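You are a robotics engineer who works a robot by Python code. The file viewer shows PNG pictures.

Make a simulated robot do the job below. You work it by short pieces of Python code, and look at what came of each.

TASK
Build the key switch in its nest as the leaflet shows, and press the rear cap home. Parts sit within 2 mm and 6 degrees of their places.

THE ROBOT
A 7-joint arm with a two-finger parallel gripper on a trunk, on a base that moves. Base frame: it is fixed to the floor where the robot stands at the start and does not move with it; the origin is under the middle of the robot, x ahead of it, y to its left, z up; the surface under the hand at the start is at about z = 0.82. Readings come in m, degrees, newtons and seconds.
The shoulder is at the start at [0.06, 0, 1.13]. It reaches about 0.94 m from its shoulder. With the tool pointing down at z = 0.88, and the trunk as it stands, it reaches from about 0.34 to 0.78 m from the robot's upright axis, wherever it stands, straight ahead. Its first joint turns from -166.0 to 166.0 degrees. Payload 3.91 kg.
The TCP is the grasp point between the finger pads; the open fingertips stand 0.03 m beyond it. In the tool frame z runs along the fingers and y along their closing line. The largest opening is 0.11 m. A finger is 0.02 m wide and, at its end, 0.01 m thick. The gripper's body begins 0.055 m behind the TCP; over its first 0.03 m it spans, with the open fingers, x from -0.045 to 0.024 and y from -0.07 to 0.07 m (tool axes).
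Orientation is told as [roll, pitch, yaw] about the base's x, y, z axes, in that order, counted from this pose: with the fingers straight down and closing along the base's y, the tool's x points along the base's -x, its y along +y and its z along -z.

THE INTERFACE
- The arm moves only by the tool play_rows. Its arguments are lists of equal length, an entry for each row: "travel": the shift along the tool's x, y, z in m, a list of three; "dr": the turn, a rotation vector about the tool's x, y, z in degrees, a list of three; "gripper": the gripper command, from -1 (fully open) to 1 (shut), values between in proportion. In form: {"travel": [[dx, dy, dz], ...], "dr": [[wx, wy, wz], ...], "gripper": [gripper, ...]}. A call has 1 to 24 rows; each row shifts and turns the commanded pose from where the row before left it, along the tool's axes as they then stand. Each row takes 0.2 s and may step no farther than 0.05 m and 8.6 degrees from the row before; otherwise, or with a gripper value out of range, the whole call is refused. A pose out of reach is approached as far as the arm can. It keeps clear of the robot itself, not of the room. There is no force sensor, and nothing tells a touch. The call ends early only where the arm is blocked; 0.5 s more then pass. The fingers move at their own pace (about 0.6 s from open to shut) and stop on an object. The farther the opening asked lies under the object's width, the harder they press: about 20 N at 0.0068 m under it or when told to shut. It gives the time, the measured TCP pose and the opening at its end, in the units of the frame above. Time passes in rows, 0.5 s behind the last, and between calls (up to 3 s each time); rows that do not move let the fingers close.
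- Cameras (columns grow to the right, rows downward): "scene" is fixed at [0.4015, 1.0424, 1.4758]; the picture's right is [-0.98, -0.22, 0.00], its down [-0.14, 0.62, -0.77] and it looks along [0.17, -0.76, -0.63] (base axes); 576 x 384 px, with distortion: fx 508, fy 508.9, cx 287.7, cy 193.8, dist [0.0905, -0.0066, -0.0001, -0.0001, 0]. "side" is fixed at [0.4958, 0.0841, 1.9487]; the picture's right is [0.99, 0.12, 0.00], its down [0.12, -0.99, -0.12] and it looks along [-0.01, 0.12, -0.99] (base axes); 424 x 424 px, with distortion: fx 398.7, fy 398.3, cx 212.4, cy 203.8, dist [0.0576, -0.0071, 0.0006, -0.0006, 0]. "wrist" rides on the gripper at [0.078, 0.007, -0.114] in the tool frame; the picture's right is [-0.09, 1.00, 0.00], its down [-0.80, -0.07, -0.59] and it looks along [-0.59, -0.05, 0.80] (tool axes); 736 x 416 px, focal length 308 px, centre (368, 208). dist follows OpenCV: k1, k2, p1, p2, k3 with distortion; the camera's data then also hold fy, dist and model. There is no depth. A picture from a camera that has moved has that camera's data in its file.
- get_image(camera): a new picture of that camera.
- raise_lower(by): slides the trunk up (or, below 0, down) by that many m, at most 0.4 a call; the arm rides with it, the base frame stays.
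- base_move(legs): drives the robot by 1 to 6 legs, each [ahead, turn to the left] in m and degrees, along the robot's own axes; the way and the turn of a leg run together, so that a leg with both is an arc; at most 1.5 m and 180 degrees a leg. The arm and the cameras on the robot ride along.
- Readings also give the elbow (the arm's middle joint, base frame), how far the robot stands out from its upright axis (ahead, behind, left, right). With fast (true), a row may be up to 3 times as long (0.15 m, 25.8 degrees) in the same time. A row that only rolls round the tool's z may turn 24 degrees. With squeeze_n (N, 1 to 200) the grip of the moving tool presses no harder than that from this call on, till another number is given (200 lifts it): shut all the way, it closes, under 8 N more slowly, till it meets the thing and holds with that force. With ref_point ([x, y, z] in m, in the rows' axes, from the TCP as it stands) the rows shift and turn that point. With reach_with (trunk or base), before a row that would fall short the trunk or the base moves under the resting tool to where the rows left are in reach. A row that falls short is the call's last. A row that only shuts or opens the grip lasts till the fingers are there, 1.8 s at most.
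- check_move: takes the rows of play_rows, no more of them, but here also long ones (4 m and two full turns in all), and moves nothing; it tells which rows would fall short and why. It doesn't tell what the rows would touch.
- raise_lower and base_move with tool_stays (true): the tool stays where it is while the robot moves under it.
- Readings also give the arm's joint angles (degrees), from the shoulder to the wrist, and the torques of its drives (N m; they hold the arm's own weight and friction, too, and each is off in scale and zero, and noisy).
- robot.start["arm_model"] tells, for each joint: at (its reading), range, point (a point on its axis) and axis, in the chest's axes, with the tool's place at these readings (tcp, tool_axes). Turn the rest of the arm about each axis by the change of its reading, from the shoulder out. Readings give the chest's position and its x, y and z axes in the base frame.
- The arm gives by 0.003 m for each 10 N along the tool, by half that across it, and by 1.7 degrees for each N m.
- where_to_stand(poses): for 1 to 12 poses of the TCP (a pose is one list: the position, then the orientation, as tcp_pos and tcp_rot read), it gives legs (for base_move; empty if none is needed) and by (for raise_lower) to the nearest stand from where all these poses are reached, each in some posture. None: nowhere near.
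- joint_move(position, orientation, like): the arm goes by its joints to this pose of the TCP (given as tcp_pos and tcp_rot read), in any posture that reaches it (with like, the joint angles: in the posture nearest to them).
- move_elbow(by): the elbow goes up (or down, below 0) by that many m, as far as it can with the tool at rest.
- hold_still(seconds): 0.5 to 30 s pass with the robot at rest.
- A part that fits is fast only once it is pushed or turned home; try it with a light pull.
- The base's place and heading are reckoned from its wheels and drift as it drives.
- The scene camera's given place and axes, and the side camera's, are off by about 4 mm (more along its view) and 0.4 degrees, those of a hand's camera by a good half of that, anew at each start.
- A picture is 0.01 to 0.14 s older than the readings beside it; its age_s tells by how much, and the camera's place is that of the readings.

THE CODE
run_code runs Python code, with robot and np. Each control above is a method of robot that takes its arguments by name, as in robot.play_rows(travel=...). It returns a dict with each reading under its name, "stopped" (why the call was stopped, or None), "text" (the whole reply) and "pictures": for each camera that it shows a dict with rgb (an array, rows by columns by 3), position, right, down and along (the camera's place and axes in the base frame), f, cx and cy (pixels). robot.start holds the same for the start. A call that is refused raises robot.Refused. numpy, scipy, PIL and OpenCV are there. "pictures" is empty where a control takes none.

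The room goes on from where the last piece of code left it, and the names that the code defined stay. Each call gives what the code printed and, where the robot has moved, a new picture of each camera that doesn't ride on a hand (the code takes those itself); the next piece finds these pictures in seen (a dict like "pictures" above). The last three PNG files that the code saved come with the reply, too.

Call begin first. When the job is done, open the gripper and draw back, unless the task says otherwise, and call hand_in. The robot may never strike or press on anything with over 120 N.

Request:
begin()

```text
The code runs in /workdir/runs/start0.
time: 0.0
tcp_pos: [0.4089, 0.043, 1.0897]
tcp_rot: [0.0, 0.0, 0.0]
width: 0.11
joint angles: [-1.3, 5.0, 5.9, 128.1, -0.7, 47.0, 7.7]
joint torques: [-0.56, -7.3, -0.21, -4.61, 0.05, 0.0, -0.06]
elbow: [0.1303, 0.0067, 1.5055]
trunk travel left (down, up): [-0.575, 0.035]
robot x, y, heading: [-0.0012, -0.002, 0.1]
stands out: [0.46, 0.25, 0.258, 0.258]
chest position: [-0.0009, 0.0003, 1.1301]
chest axes: [[1.0, 0.0, 0.0], [0.0, 1.0, -0.0001], [0.0, 0.0001, 1.0]]
at 0 s; pictures: scene, side
```

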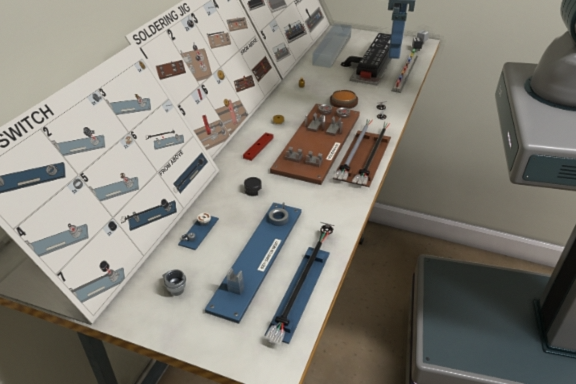

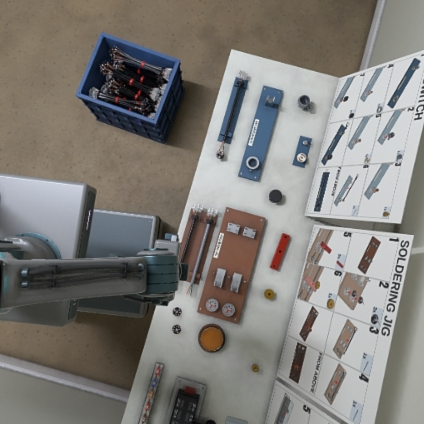

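```python
import cv2, json
from PIL import Image
print({k:(v if k not in('pictures','text') else None) for k,v in robot.start.items()})
for k,p in robot.start['pictures'].items():
    print(k,{a:b for a,b in p.items() if a!='rgb'})
r=robot.get_image(camera='wrist')
p=r['pictures']['wrist']
print({a:b for a,b in p.items() if a!='rgb'})
Image.fromarray(p['rgb']).save('w.png')
Image.fromarray(robot.start['pictures']['scene']['rgb']).resize((1728,1152),Image.LANCZOS).save('s.png')
Image.fromarray(robot.start['pictures']['side']['rgb']).resize((1272,1272),Image.LANCZOS).save('t.png')
```

```text
{'stopped': None, 'text': None, 'time': 0.0, 'tcp_pos': [0.4089, 0.043, 1.0897], 'tcp_rot': [0.0, 0.0, 0.0], 'width': 0.11, 'joint angles': [-1.3, 5.0, 5.9, 128.1, -0.7, 47.0, 7.7], 'joint torques': [-0.56, -7.3, -0.21, -4.61, 0.05, 0.0, -0.06], 'elbow': [0.1303, 0.0067, 1.5055], 'trunk travel left (down, up)': [-0.575, 0.035], 'robot x, y, heading': [-0.0012, -0.002, 0.1], 'stands out': [0.46, 0.25, 0.258, 0.258], 'chest position': [-0.0009, 0.0003, 1.1301], 'chest axes': [[1.0, 0.0, 0.0], [0.0, 1.0, -0.0001], [0.0, 0.0001, 1.0]], 'pictures': None, 'arm_model': {'at': [-1.33, 5.0, 5.89, 128.07, -0.7, 46.95, 7.69], 'range': [[-164.0, 164.0], [-84.0, 118.0], [-147.0, 147.0], [2.0, 147.0], [-164.0, 164.0], [-115.0, 115.0], [-172.0, 172.0]], 'point': [[0.06, -0.0001, -0.1599], [0.06, -0.0001, 0.0001], [0.0699, 0.0001, 0.1136], [0.1304, 0.0054, 0.3753], [0.2372, 0.0193, 0.3265], [0.4096, 0.0426, 0.1641], [0.4096, 0.0426, 0.0941]], 'axis': [[0.0, 0.0001, -1.0], [-0.0232, 0.9997, 0.0001], [0.0871, 0.0019, 0.9962], [-0.1254, 0.9921, 0.009], [0.7243, 0.0978, -0.6825], [-0.1337, 0.991, 0.0001], [0.0001, 0.0001, -1.0]], 'slides': [False, False, False, False, False, False, False], 'tcp': [0.4096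, 0.0426, -0.0409], 'tool_axes': [[-1.0, 0.0002, -0.0001], [0.0002, 1.0, 0.0001], [0.0001, 0.0001, -1.0]]}}
scene {'position': array([0.4015, 1.0424, 1.4758]), 'right': array([-0.9764, -0.2159,  0.    ]), 'down': array([-0.1368,  0.6185, -0.7738]), 'along': array([ 0.1671, -0.7555, -0.6334]), 'f': 508.0, 'cx': 287.7, 'cy': 193.8, 'fy': 508.9, 'dist': array([ 0.0905, -0.0066, -0.0001, -0.0001,  0.    ]), 'model': 'radial', 'age_s': 0.036}
wrist {'position': array([0.333 , 0.0497, 1.2028]), 'right': array([ 0.088 ,  0.9961, -0.0017]), 'down': array([ 0.8001, -0.0697,  0.5959]), 'along': array([ 0.5935, -0.0538, -0.8031]), 'f': 307.8, 'cx': 368.0, 'cy': 208.0, 'age_s': 0.045}
side {'position': array([0.4958, 0.0841, 1.9487]), 'right': array([0.9933, 0.116 , 0.    ]), 'down': array([ 0.1151, -0.9855, -0.1246]), 'along': array([-0.0145,  0.1238, -0.9922]), 'f': 398.7, 'cx': 212.4, 'cy': 203.8, 'fy': 398.3, 'dist': array([ 0.0576, -0.0071,  0.0006, -0.0006,  0.    ]), 'model': 'radial', 'age_s': 0.038}
{'position': array([0.333 , 0.0497, 1.2028]), 'right': array([ 0.088 ,  0.9961, -0.0017]), 'down': array([ 0.8001, -0.0697,  0.5959]), 'along': array([ 0.5935, -0.0538, -0.8031]), 'f': 307.8, 'cx': 368.0, 'cy': 208.0, 'age_s': 0.045}
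at 0 s; pictures: w.png, s.png, t.png
```

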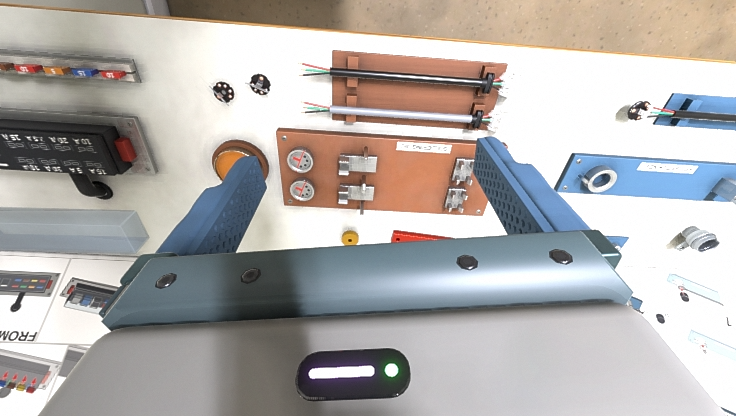

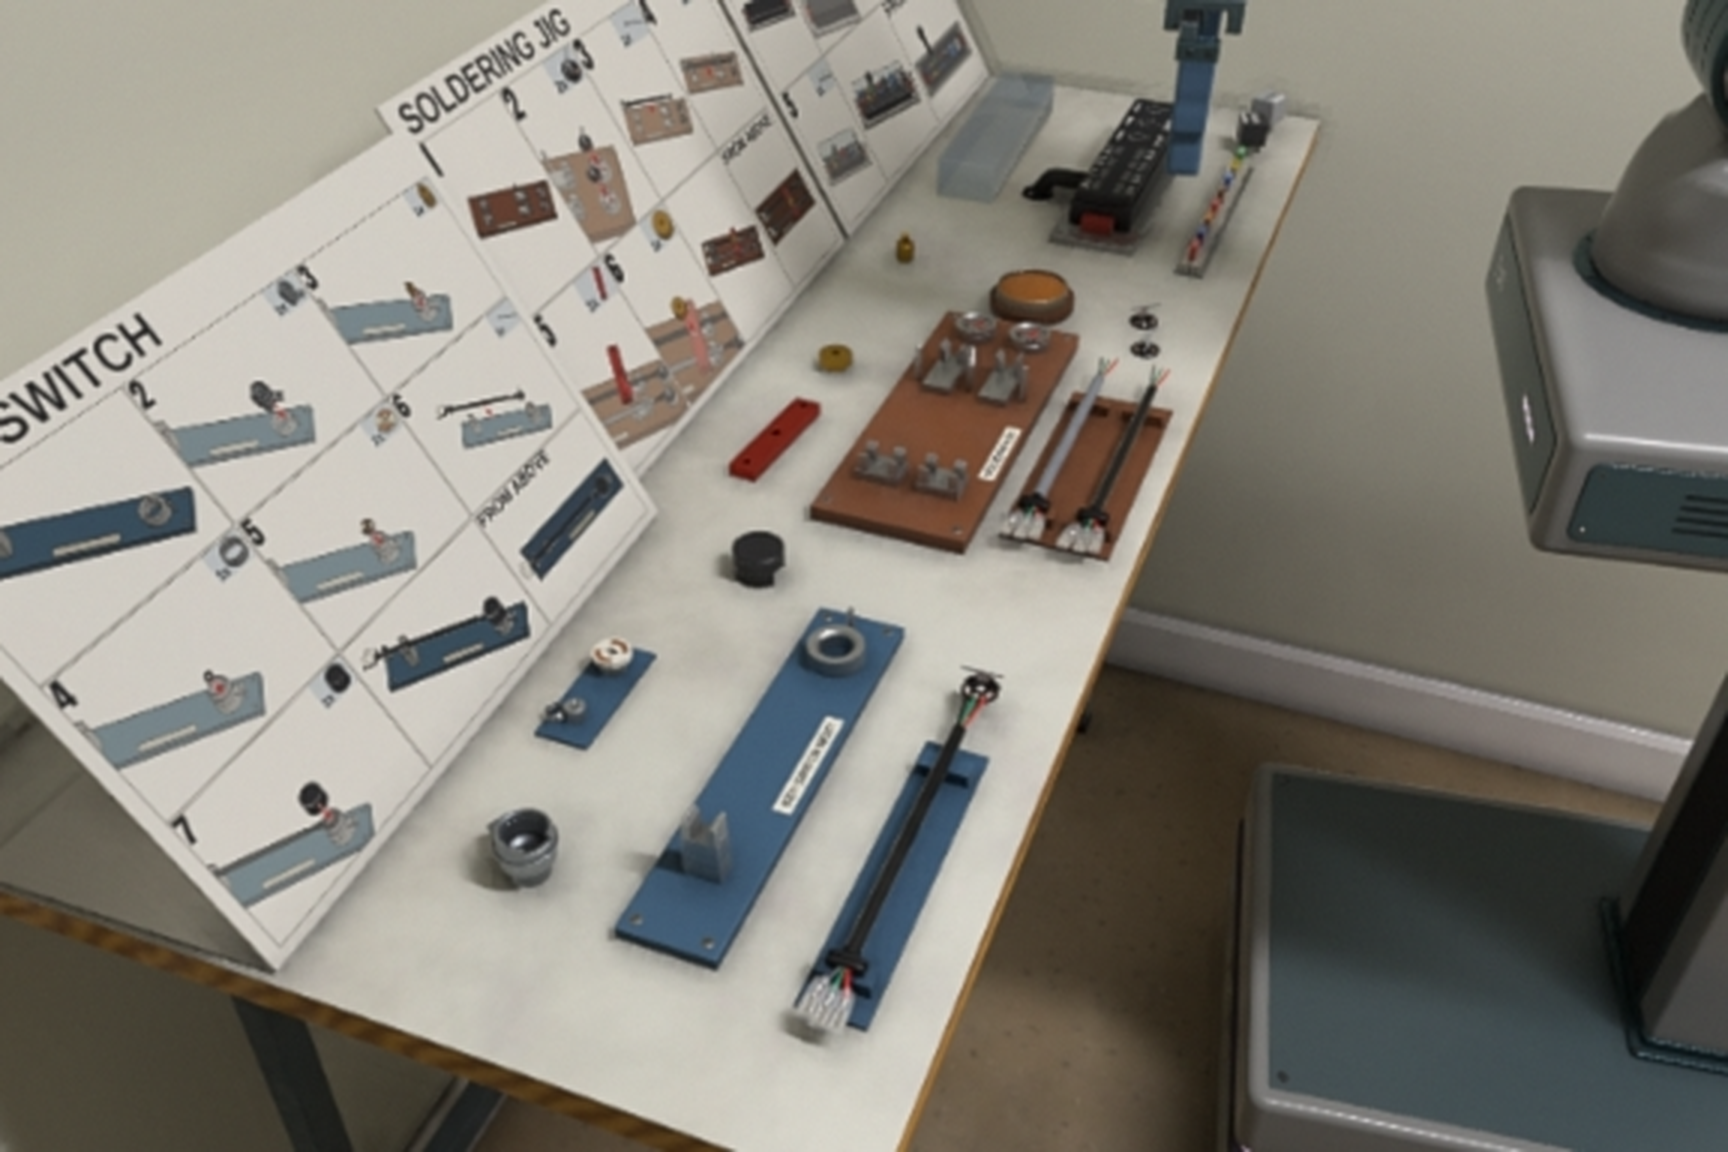

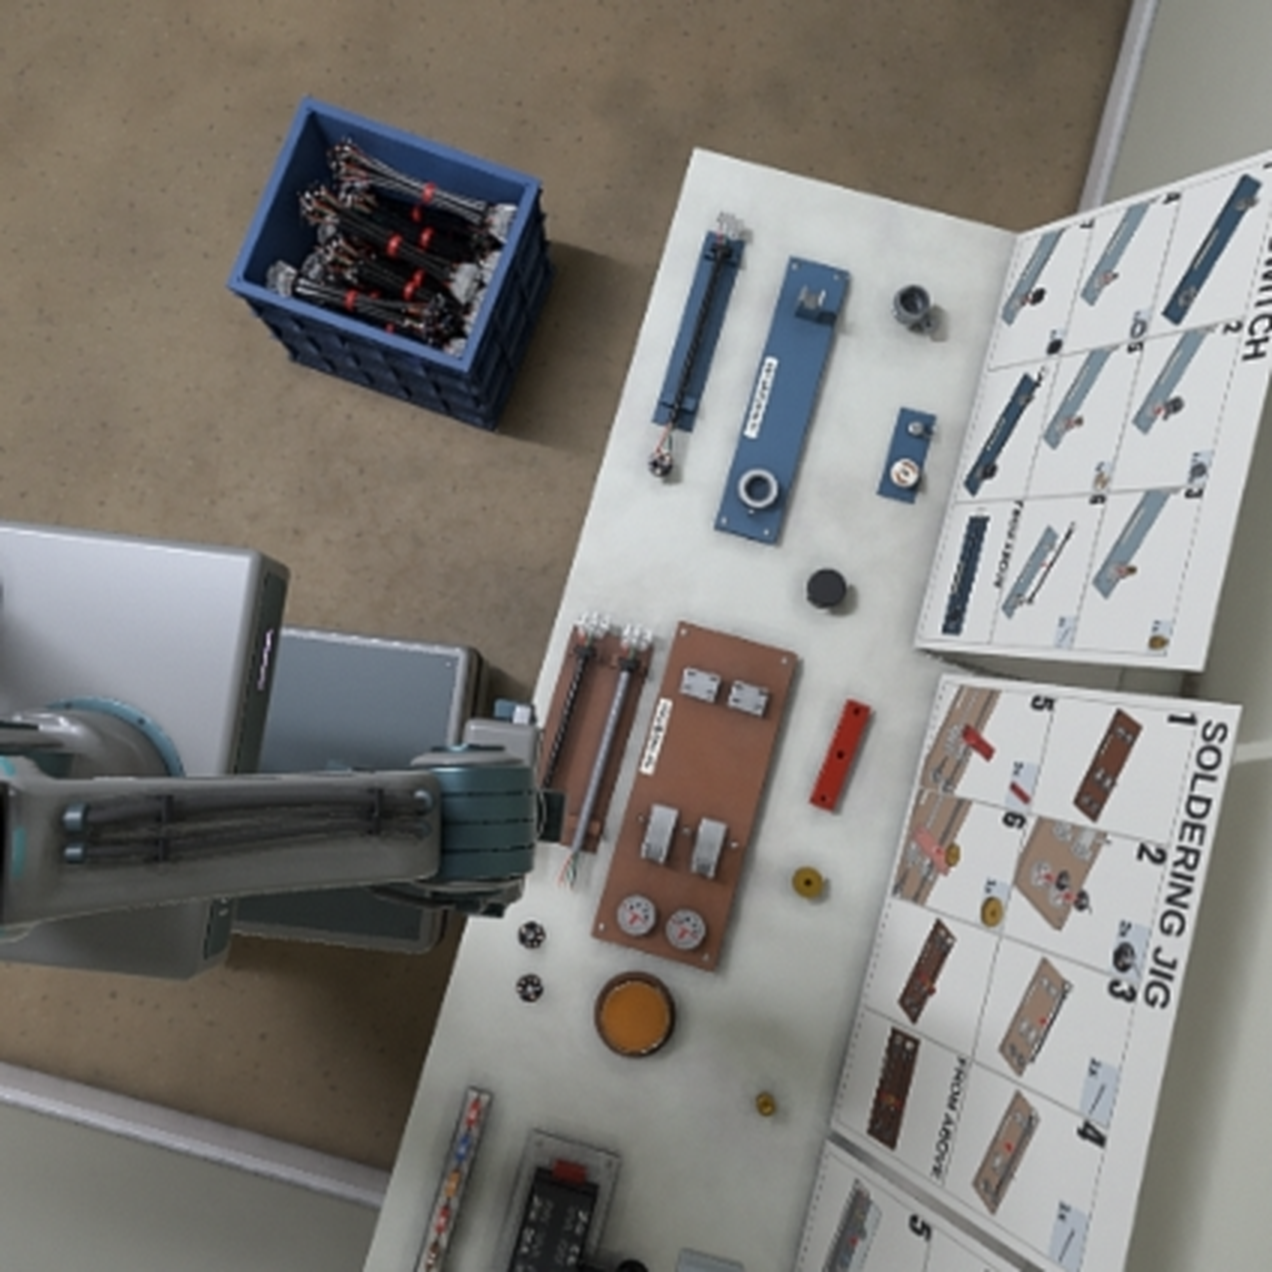

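```python
from scipy.spatial.transform import Rotation as Rot
R0=np.diag([-1.,1,-1])
def rpy2R(rpy): return Rot.from_euler('xyz',rpy,degrees=True).as_matrix()@R0
def R2rpy(R): return Rot.from_matrix(R@R0.T).as_euler('xyz',degrees=True)
def ray(p,u,v):
    K=np.array([[p['f'],0,p['cx']],[0,p.get('fy',p['f']),p['cy']],[0,0,1.]])
    d=np.array(p.get('dist',np.zeros(5)),float)
    x,y=cv2.undistortPoints(np.array([[[u,v]]],float),K,d)[0,0]
    r=np.array(p['right'])*x+np.array(p['down'])*y+np.array(p['along'])
    return np.array(p['position'],float),r/np.linalg.norm(r)
def onz(p,u,v,z):
    o,d=ray(p,u,v); return o+d*(z-o[2])/d[2]
def proj(p,X):
    X=np.atleast_2d(X)-np.array(p['position'])
    c=np.stack([X@np.array(p['right']),X@np.array(p['down']),X@np.array(p['along'])],1)
    K=np.array([[p['f'],0,p['cx']],[0,p.get('fy',p['f']),p['cy']],[0,0,1.]])
    d=np.array(p.get('dist',np.zeros(5)),float)
    return cv2.projectPoints(c,np.zeros(3),np.zeros(3),K,d)[0][:,0]
def tri(obs):
    A=np.zeros((3,3));b=np.zeros(3);rs=[]
    for p,u,v in obs:
        o,d=ray(p,u,v);M=np.eye(3)-np.outer(d,d);A+=M;b+=M@o;rs.append((o,M))
    X=np.linalg.solve(A,b)
    return X,[round(float(np.linalg.norm(M@(X-o)))*1000,2) for o,M in rs]
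np.set_printoptions(precision=4,suppress=True,linewidth=150)
S0=robot.start['pictures']['scene'];T0=robot.start['pictures']['side']
pts={'nest':((834,645),(758,488)),'housing':((524,830),(912,300)),'cap':((758,548),(826,588)),'rotor':((612,652),(905,472)),'small':((572,708),(917,428)),'board':((980,686),(660,464)),'conn':((822,1005),(730,225)),'fork':((705,820),(812,298)),'yel':((905,245),(765,1103)),'leafBL':((277,968),(1018,233)),'leafBR':((657,515),(917,648)),'leafTR':((395,135),(1203,668)),'pl1':((617,935),(849,271)),'pl2':((716,962),(790,257)),'pl3':((904,628),(715,528)),'pl4':((820,609),(778,543))}
for k,(a,b) in pts.items():
    print(k,*tri([(S0,(a[0]-1)/3,(a[1]-1)/3),(T0,(b[0]-1)/3,(b[1]-1)/3)]))
```

```text
nest [0.5758 0.3523 0.8434] [2.36, 2.36]
housing [0.6998 0.5456 0.8564] [2.74, 2.74]
cap [0.6491 0.2651 0.8412] [2.19, 2.19]
rotor [0.7114 0.3839 0.8395] [3.29, 3.29]
small [0.7205 0.4299 0.8327] [2.92, 2.92]
board [0.4814 0.3657 0.8398] [2.32, 2.32]
conn [0.5214 0.6077 0.8409] [2.64, 2.64]
fork [0.6037 0.5311 0.871 ] [3.43, 3.43]
yel [ 0.6399 -0.1984  0.8354] [1.76, 1.76]
leafBL [0.7995 0.6347 0.829 ] [3.72, 3.72]
leafBR [0.7397 0.2205 0.8224] [4.7, 4.7]
leafTR [0.8907 0.1994 1.0781] [1.5, 1.5]
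pl1 [0.6402 0.5798 0.8276] [4.38, 4.38]
pl2 [0.5828 0.587  0.8301] [3.05, 3.05]
pl3 [0.5397 0.3121 0.8301] [2.96, 2.96]
pl4 [0.599  0.3044 0.8293] [4.59, 4.59]
at 0 s; pictures: none, as the robot has not moved
```

```python
for nm,(u,v),zs in [('crate floor corner',(497,430),[0]),('crate floor corner2',(295,360),[0]),('crate top',(470,370),[0.2,0.3,0.4]),('crate top2',(230,288),[0.2,0.3,0.4]),('table corner',(695,150),[0.82]),('table edge',(365,1265),[0.82]),('base corner',(478,650),[0.25,0.3]),('base corner',(440,950),[0.25,0.3])]:
    for z in zs: print(nm,onz(T0,(u-1)/3,(v-1)/3,z))
print(robot.where_to_stand(poses=[[0.70,0.546,0.86,0,0,0],[0.576,0.352,0.86,0,0,0],[0.48,0.366,0.86,0,0,0],[0.64,-0.2,0.86,0,0,0]])['text'])
```

```text
crate floor corner [0.1974 0.6053 0.    ]
crate floor corner2 [-0.1528  0.6842  0.    ]
crate top [0.1758 0.639  0.2   ]
crate top [0.1941 0.6072 0.3   ]
crate top [0.2124 0.5755 0.4   ]
crate top2 [-0.1987  0.7216  0.2   ]
crate top2 [-0.159   0.6851  0.3   ]
crate top2 [-0.1193  0.6487  0.4   ]
table corner [0.4817 0.6909 0.82  ]
table edge [ 0.3091 -0.3741  0.82  ]
base corner [0.2507 0.216  0.25  ]
base corner [0.2579 0.2121 0.3   ]
base corner [ 0.2549 -0.2001  0.25  ]
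base corner [ 0.262  -0.1917  0.3   ]
legs: [[0.0, 56.3], [0.2704, 0.0], [0.0, -56.3]]
by: 0.0
at 0 s; pictures: scene, side
```

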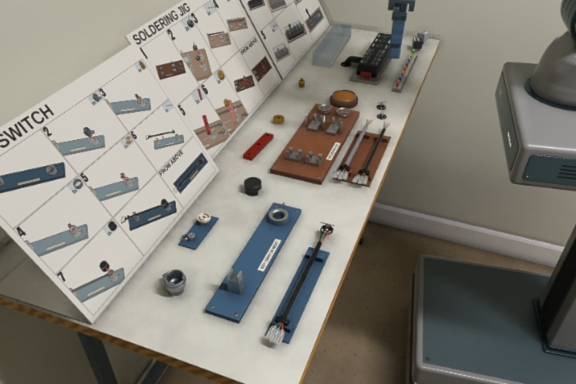

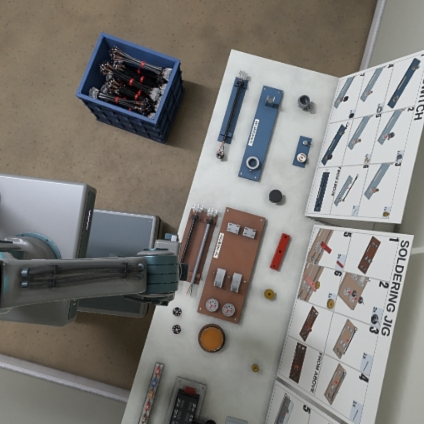

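```python
r=robot.base_move(legs=[[0,60],[0.22,0],[0,-45]])
print(r['text'])
```

```text
time: 6.6
tcp_pos: [0.4966, 0.3366, 1.0886]
tcp_rot: [0.0, 0.1, 14.6]
width: 0.11
joint angles: [-1.3, 5.1, 5.9, 128.0, -0.7, 46.9, 7.7]
joint torques: [-1.06, -7.25, 0.05, -4.64, -0.02, 0.0, -0.01]
elbow: [0.2331, 0.2308, 1.503]
trunk travel left (down, up): [-0.575, 0.035]
robot x, y, heading: [0.113, 0.189, 14.8]
stands out: [0.461, 0.252, 0.258, 0.258]
chest position: [0.1091, 0.1913, 1.1297]
chest axes: [[0.967, 0.2549, 0.0], [-0.2549, 0.967, -0.0001], [0.0, 0.0001, 1.0]]
at 7 s; pictures: scene, side
```

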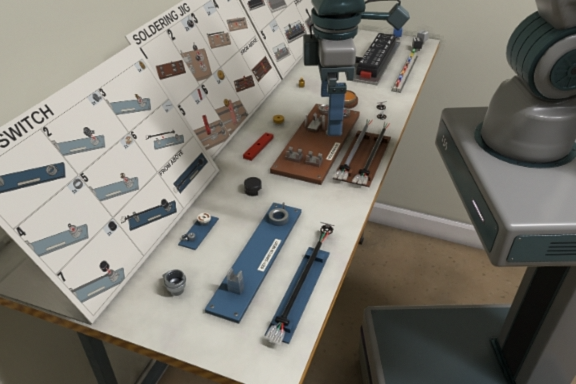

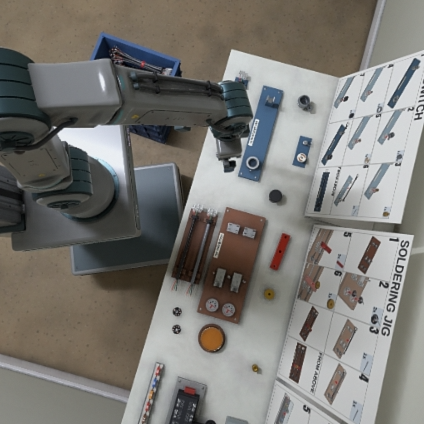

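```python
ST={'g':-1.0}
def upd(r):
    ST['p']=np.array(r['tcp_pos']);ST['R']=rpy2R(r['tcp_rot']);ST['w']=r['width'];ST['r']=r
upd(r)
def mkrows(p0,Ra,p1,Rb,step,astep):
    rv=Rot.from_matrix(Ra.T@Rb).as_rotvec(degrees=True)
    n=max(1,int(np.ceil(np.linalg.norm(p1-p0)/step-1e-6)),int(np.ceil(np.linalg.norm(rv)/astep-1e-6)))
    T=[];D=[];R=Ra.copy()
    for i in range(n):
        T.append((R.T@((p1-p0)/n)).tolist());D.append((rv/n).tolist())
        R=R@Rot.from_rotvec(rv/n,degrees=True).as_matrix()
    return T,D
def show(r):
    print('t',r['time'],'pos',r['tcp_pos'],'rot',r['tcp_rot'],'w',r['width'],'stop',r['stopped'],'q',r['joint angles'],'tq',r['joint torques'])
def goto(p=None,rpy=None,g=None,step=0.04,astep=8,R=None,quiet=False,**kw):
    p1=ST['p'] if p is None else np.array(p,float)
    Rb=R if R is not None else (ST['R'] if rpy is None else rpy2R(rpy))
    if g is not None: ST['g']=g
    T,D=mkrows(ST['p'],ST['R'],p1,Rb,step,astep)
    for i in range(0,len(T),24):
        r=robot.play_rows(travel=T[i:i+24],dr=D[i:i+24],gripper=[ST['g']]*len(T[i:i+24]),**kw)
        upd(r)
        if r['stopped']: print('STOPPED',r['text']);break
    if not quiet: show(r)
    return r
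def chk(p,rpy):
    T,D=mkrows(ST['p'],ST['R'],np.array(p,float),rpy2R(rpy),1,400)
    print(robot.check_move(travel=T,dr=D,gripper=[ST['g']]*len(T))['text'])
PICS={}
def snap(name,cam='wrist',save=True):
    r=robot.get_image(camera=cam);p=r['pictures'][cam];p['tcp']=ST['p'].copy();p['R']=ST['R'].copy();p['w']=ST['w'];PICS[name]=p
    if save: Image.fromarray(p['rgb']).save(name+'.png')
    return p
def rectify(p,O,U,V,ur,vr,res):
    us=np.arange(ur[0],ur[1],res);vs=np.arange(vr[0],vr[1],res)
    uu,vv=np.meshgrid(us,vs)
    X=np.array(O)+uu[...,None]*np.array(U)+vv[...,None]*np.array(V)
    X=X.reshape(-1,3)
    if 'dist' in p: m=proj(p,X)
    else:
        X=X-p['position'];z=X@p['along'];m=np.stack([p['cx']+p['f']*(X@p['right'])/z,p['cy']+p['f']*(X@p['down'])/z],1)
    m=m.reshape(uu.shape+(2,)).astype(np.float32)
    return cv2.remap(p['rgb'],m[...,0],m[...,1],cv2.INTER_CUBIC)
def save(name,a): Image.fromarray(a).save(name+'.png')
chk([0.74,0.43,1.04],[0,-35,-8.5])
goto([0.74,0.43,1.04],[0,-35,-8.5])
p=snap('l0')
LO=np.array([0.7995,0.6347,0.824]);LU=np.array([-0.06,-0.414,0]);LU/=np.linalg.norm(LU);LV=-np.array([0.151,-0.021,0.256]);LV/=np.linalg.norm(LV);LN=np.cross(LV,LU);print(LN)
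save('l0r',rectify(p,LO,LU,LV,(-0.02,0.44),(-0.32,0.02),0.0003))
```

```text
every row is in reach
t 8.9 pos [0.7385, 0.4315, 1.0401] rot [-0.2, -35.2, -8.2] w 0.11 stop None q [-28.0, 34.5, -19.9, 101.7, -30.2, 19.2, 63.8] tq [0.1, -14.19, -2.46, -4.6, -0.13, -0.4, -0.08]
[-0.8503  0.1232  0.5117]
at 9 s; pictures: scene, side, l0.png, l0r.png
```

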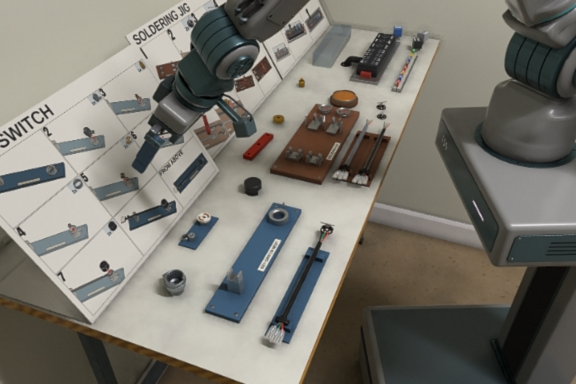

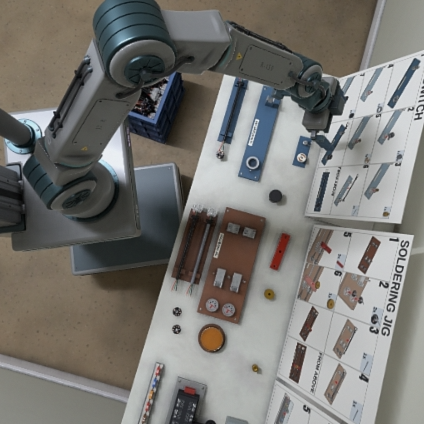

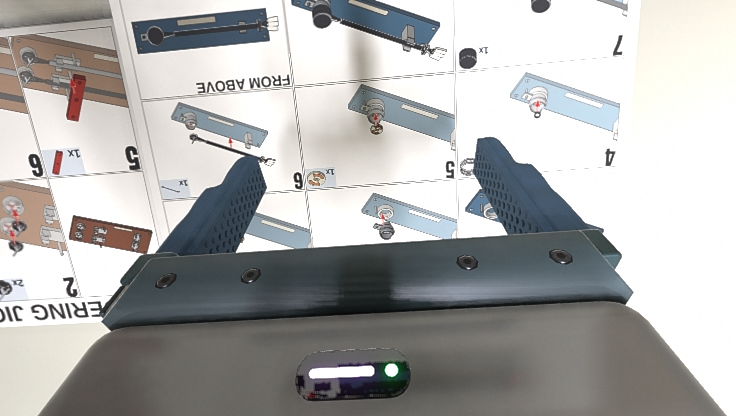

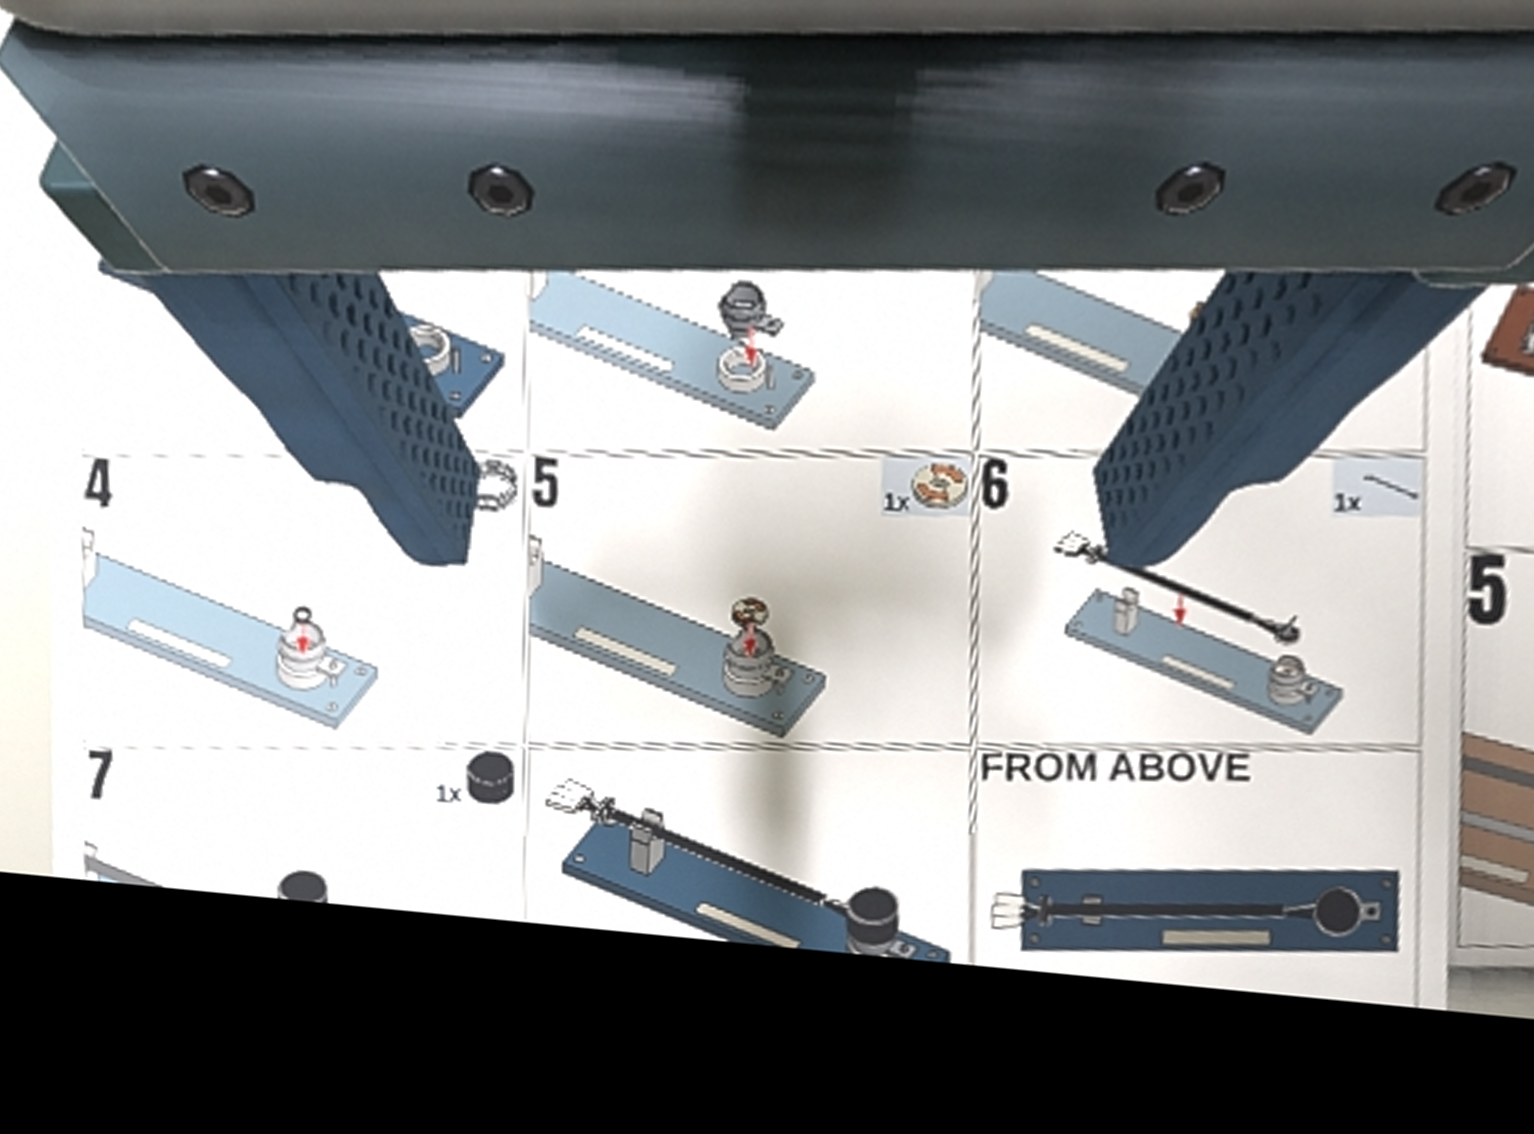

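```python
CAM=np.array([0.078,0.007,-0.114])
def leafview(u,v,d=0.2,rpy=(0,-35,-8.3)):
    R=rpy2R(rpy);C=LO+u*LU+v*LV+d*LN
    return C-R@CAM
rowsimg=[]
for j,v in enumerate([-0.228,-0.14,-0.06]):
    ims={}
    cols=[(0,0.072),(1,0.205),(2,0.339)]
    if j%2: cols=cols[::-1]
    for i,u in cols:
        goto(leafview(u,v),[0,-35,-8.3],quiet=True)
        p=snap(f'L{j}{i}',save=False)
        vv=[-0.228,-0.14,-0.052][j]
        ims[i]=rectify(p,LO,LU,LV,(u-0.075,u+0.075),(vv-0.052,vv+0.052),0.00025)[:416,:600]
    rowsimg.append(np.hstack([ims[i] for i in range(3)]))
    save(f'row{j}',rowsimg[-1])
show(ST['r'])
```

```text
t 21.3 pos [0.7401, 0.2936, 0.9282] rot [0.0, -35.1, -8.1] w 0.11 stop None q [-19.4, 44.1, -27.0, 113.1, -26.1, -6.9, 54.3] tq [-0.77, -14.28, -2.99, -3.56, 0.06, -0.35, -0.05]
at 21 s; pictures: scene, side, row0.png, row1.png, row2.png
```

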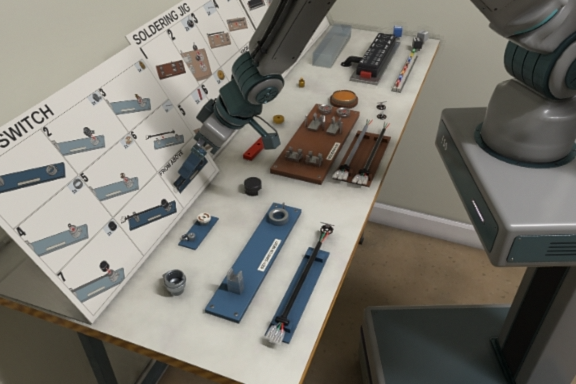

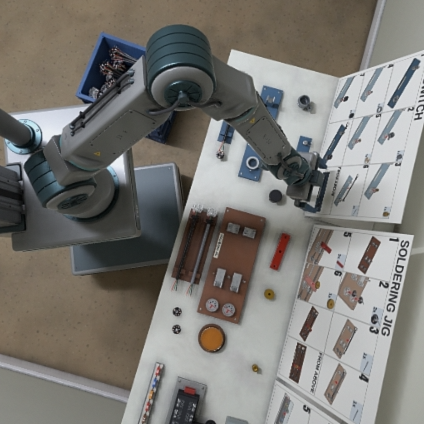

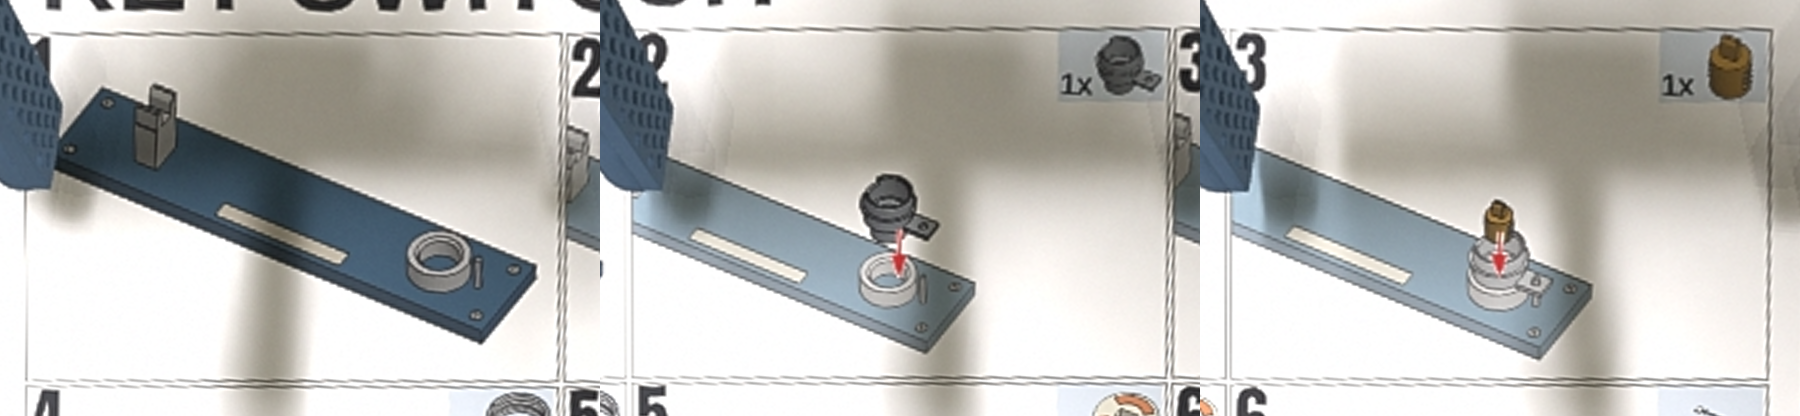

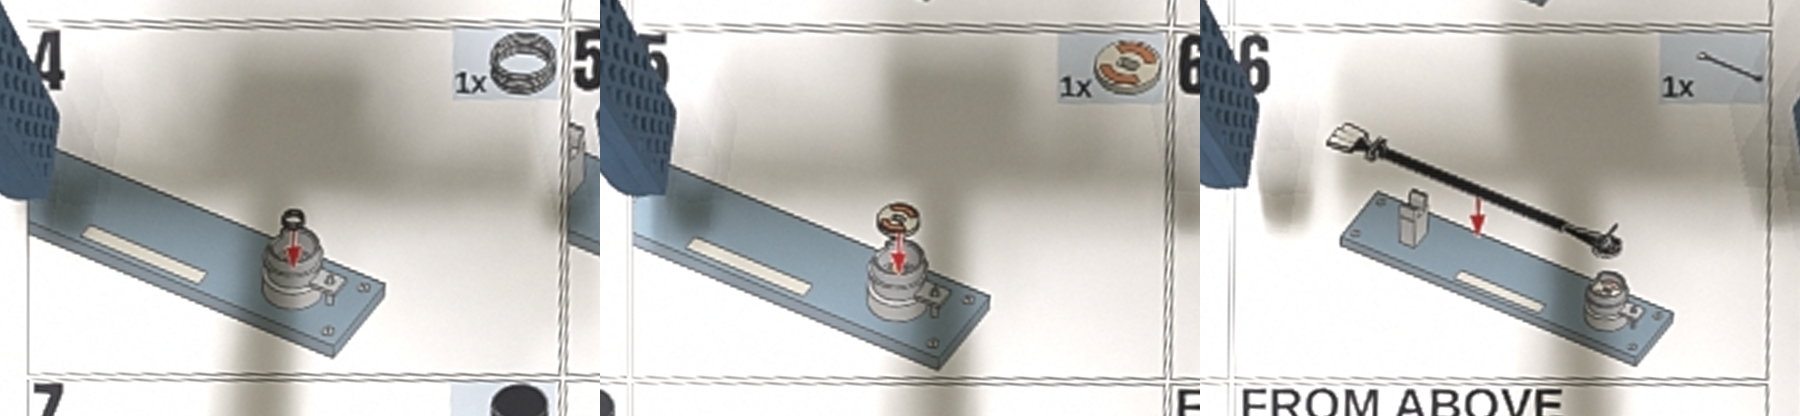

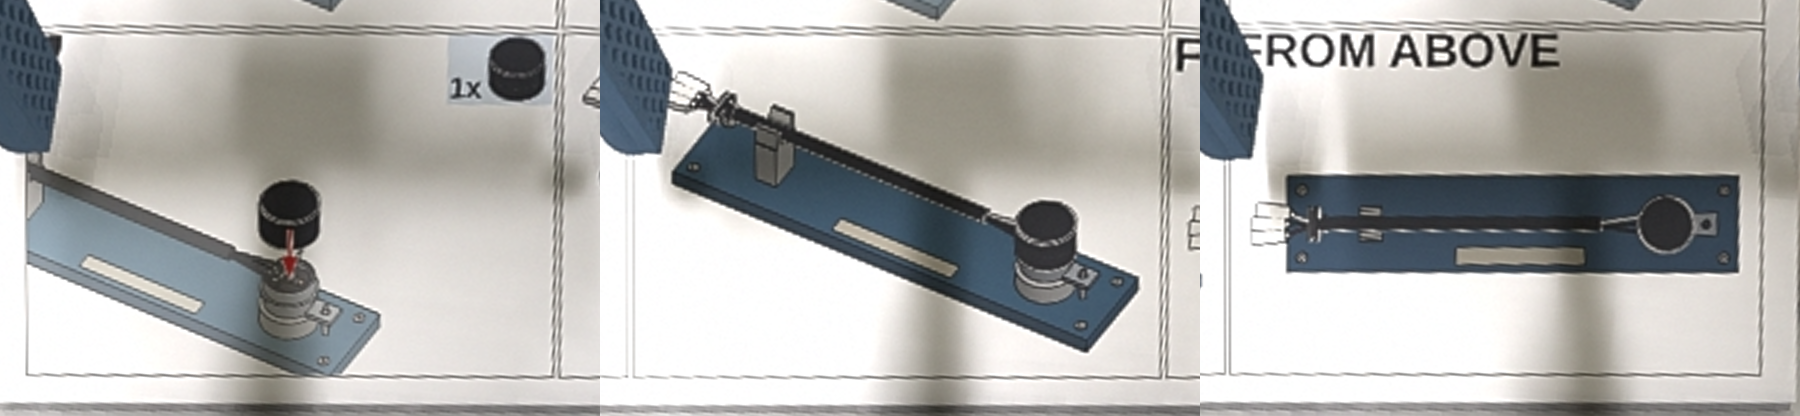

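```python
def lz(j,i,px,py,h=0.02,res=0.00009):
    u=[0.072,0.205,0.339][i]-0.075+(px-600*i)*0.00025;v=[-0.228,-0.14,-0.052][j]-0.052+py*0.00025
    n=int(2*h/res)
    return rectify(PICS[f'L{j}{i}'],LO,LU,LV,(u-h,u+h),(v-h,v+h),res)[:n,:n]
a=np.hstack([lz(0,1,895,240),lz(0,2,1505,255),lz(1,0,300,260),lz(1,1,905,260)])
b=np.hstack([lz(0,1,1115,70),lz(0,2,1725,70),lz(1,0,515,70),lz(1,1,1120,70)])
c=np.hstack([lz(1,2,1610,275),lz(2,0,290,255),lz(2,1,1045,255),lz(2,2,1665,225)])
save('z',np.vstack([a,b,c]))
```

```text
at 21 s; pictures: z.png
```

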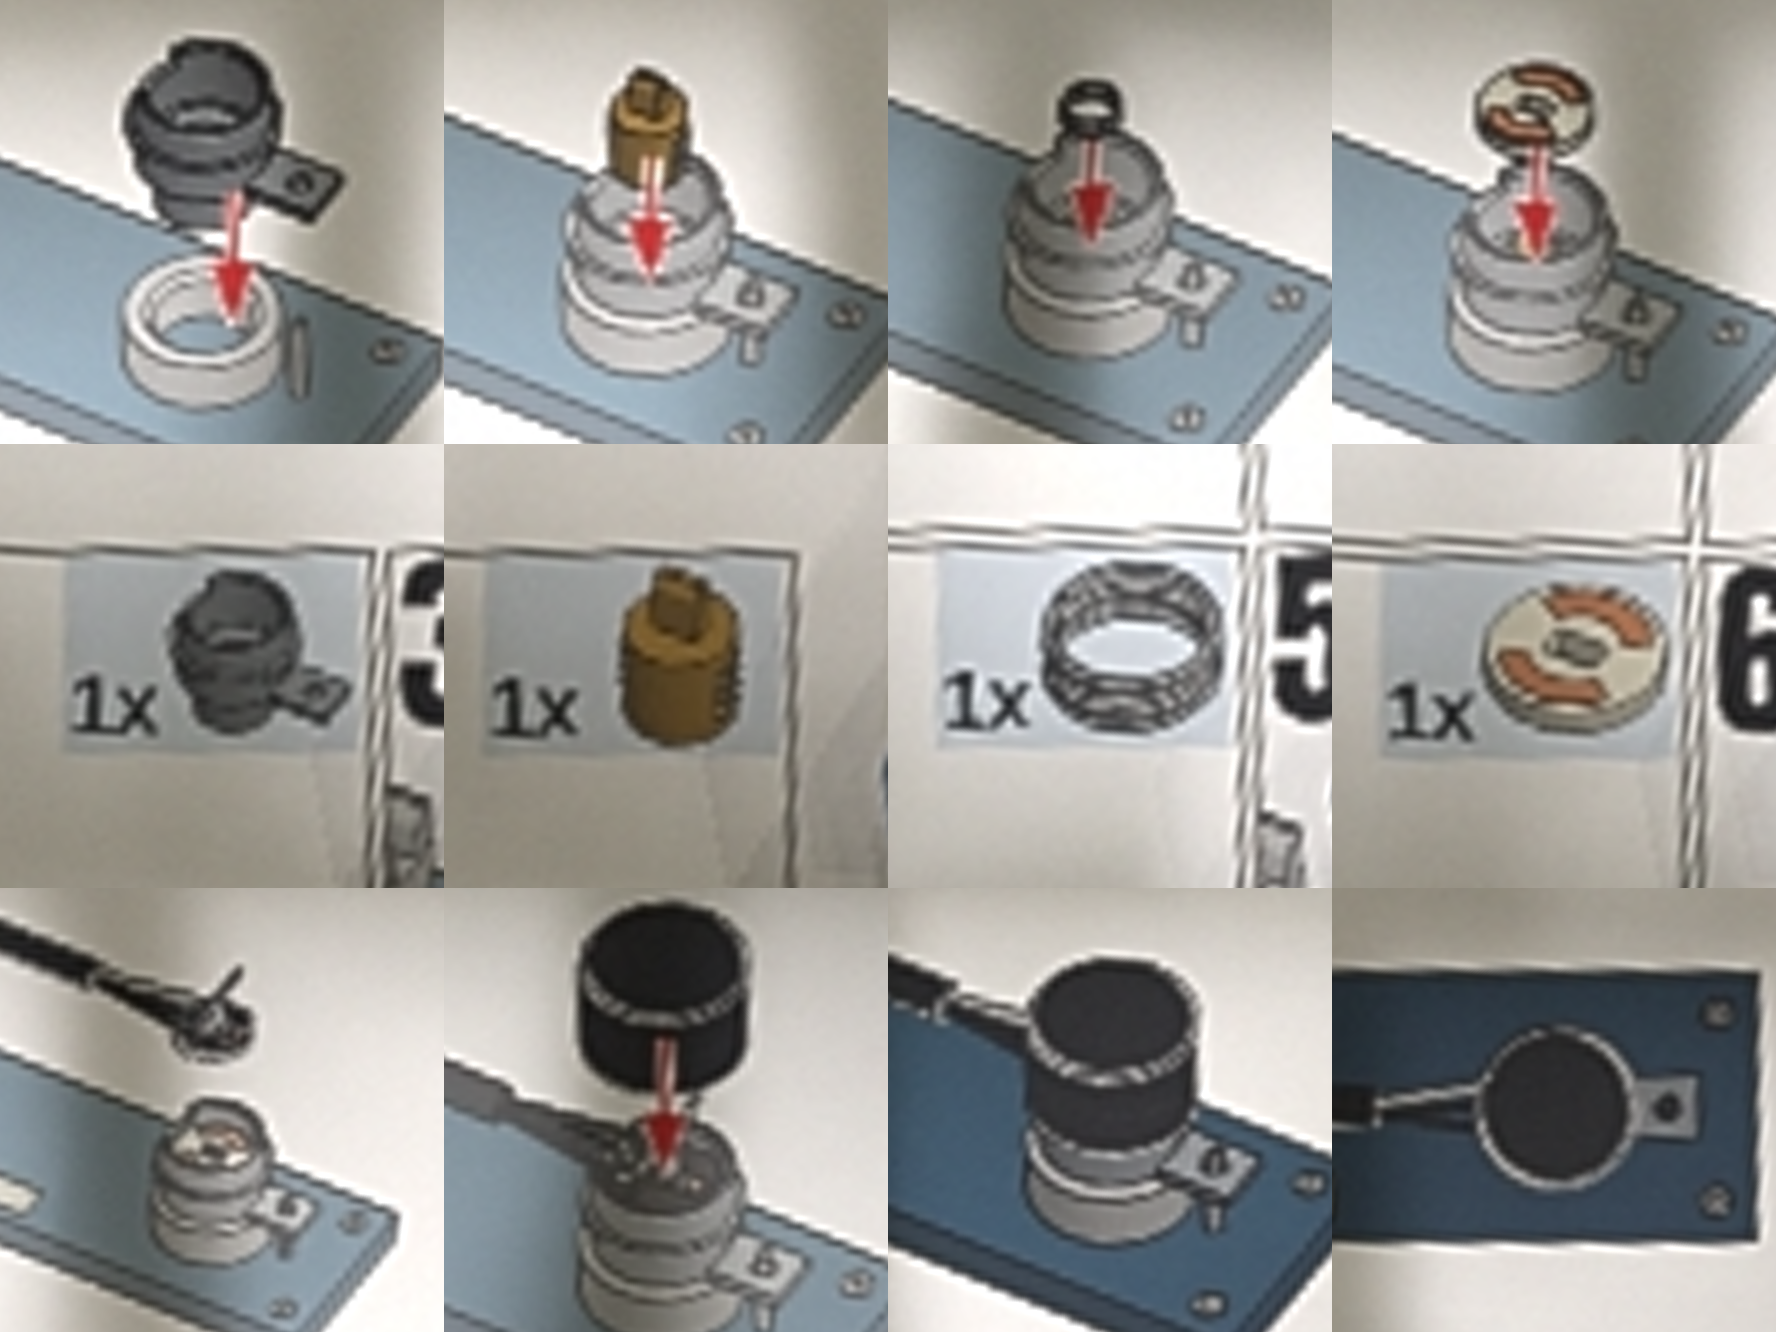

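```python
def crop(p,X,h=0.03,n=600,z=None):
    # perspective-preserving close-up looking at X
    X=np.array(X,float);d=X-p['position'];d/=np.linalg.norm(d)
    U=-np.array(p['right']);U=U-d*(U@d);U/=np.linalg.norm(U);V=np.cross(d,U)
    return rectify(p,X,U,V,(-h,h),(-h,h),2*h/n)[:n,:n]
goto([0.68,0.30,0.97],[0,0,-8.5])
goto([0.60,0.36,0.92],[0,0,-8.5]);p=snap('a0',save=False)
goto([0.72,0.41,0.91],[0,0,-8.5]);p=snap('a1',save=False)
goto([0.71,0.545,0.92],[0,0,-8.5]);p=snap('a2',save=False)
for k in ['a0','a1','a2']:
    save(k,cv2.resize(PICS[k]['rgb'][:270][::-1,::-1],None,fx=2.5,fy=2.5,interpolation=cv2.INTER_CUBIC))
```

```text
t 22.9 pos [0.6784, 0.3016, 0.9709] rot [-0.1, -0.1, -8.4] w 0.11 stop None q [19.8, 38.5, 21.0, 101.6, -19.3, 43.4, 34.4] tq [-0.5, -14.42, 1.6, -4.04, 0.1, -0.09, -0.03]
t 24.0 pos [0.599, 0.3595, 0.9212] rot [0.0, 0.4, -8.3] w 0.11 stop None q [9.8, 37.8, 17.9, 114.6, -21.0, 31.0, 45.9] tq [0.11, -13.49, 1.6, -3.43, 0.12, 0.09, -0.09]
t 25.9 pos [0.7203, 0.4098, 0.9101] rot [-0.1, -0.4, -9.0] w 0.11 stop None q [6.1, 51.9, 17.7, 85.6, -20.2, 45.3, 43.2] tq [0.05, -17.21, 1.99, -4.24, 0.09, -0.08, -0.08]
t 27.2 pos [0.7088, 0.544, 0.9221] rot [-0.1, 0.3, -8.7] w 0.11 stop None q [-6.5, 57.8, 18.9, 71.0, -19.4, 54.4, 51.9] tq [0.08, -18.38, 2.09, -4.61, 0.12, -0.08, -0.08]
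at 27 s; pictures: scene, side, a0.png, a1.png, a2.png
```

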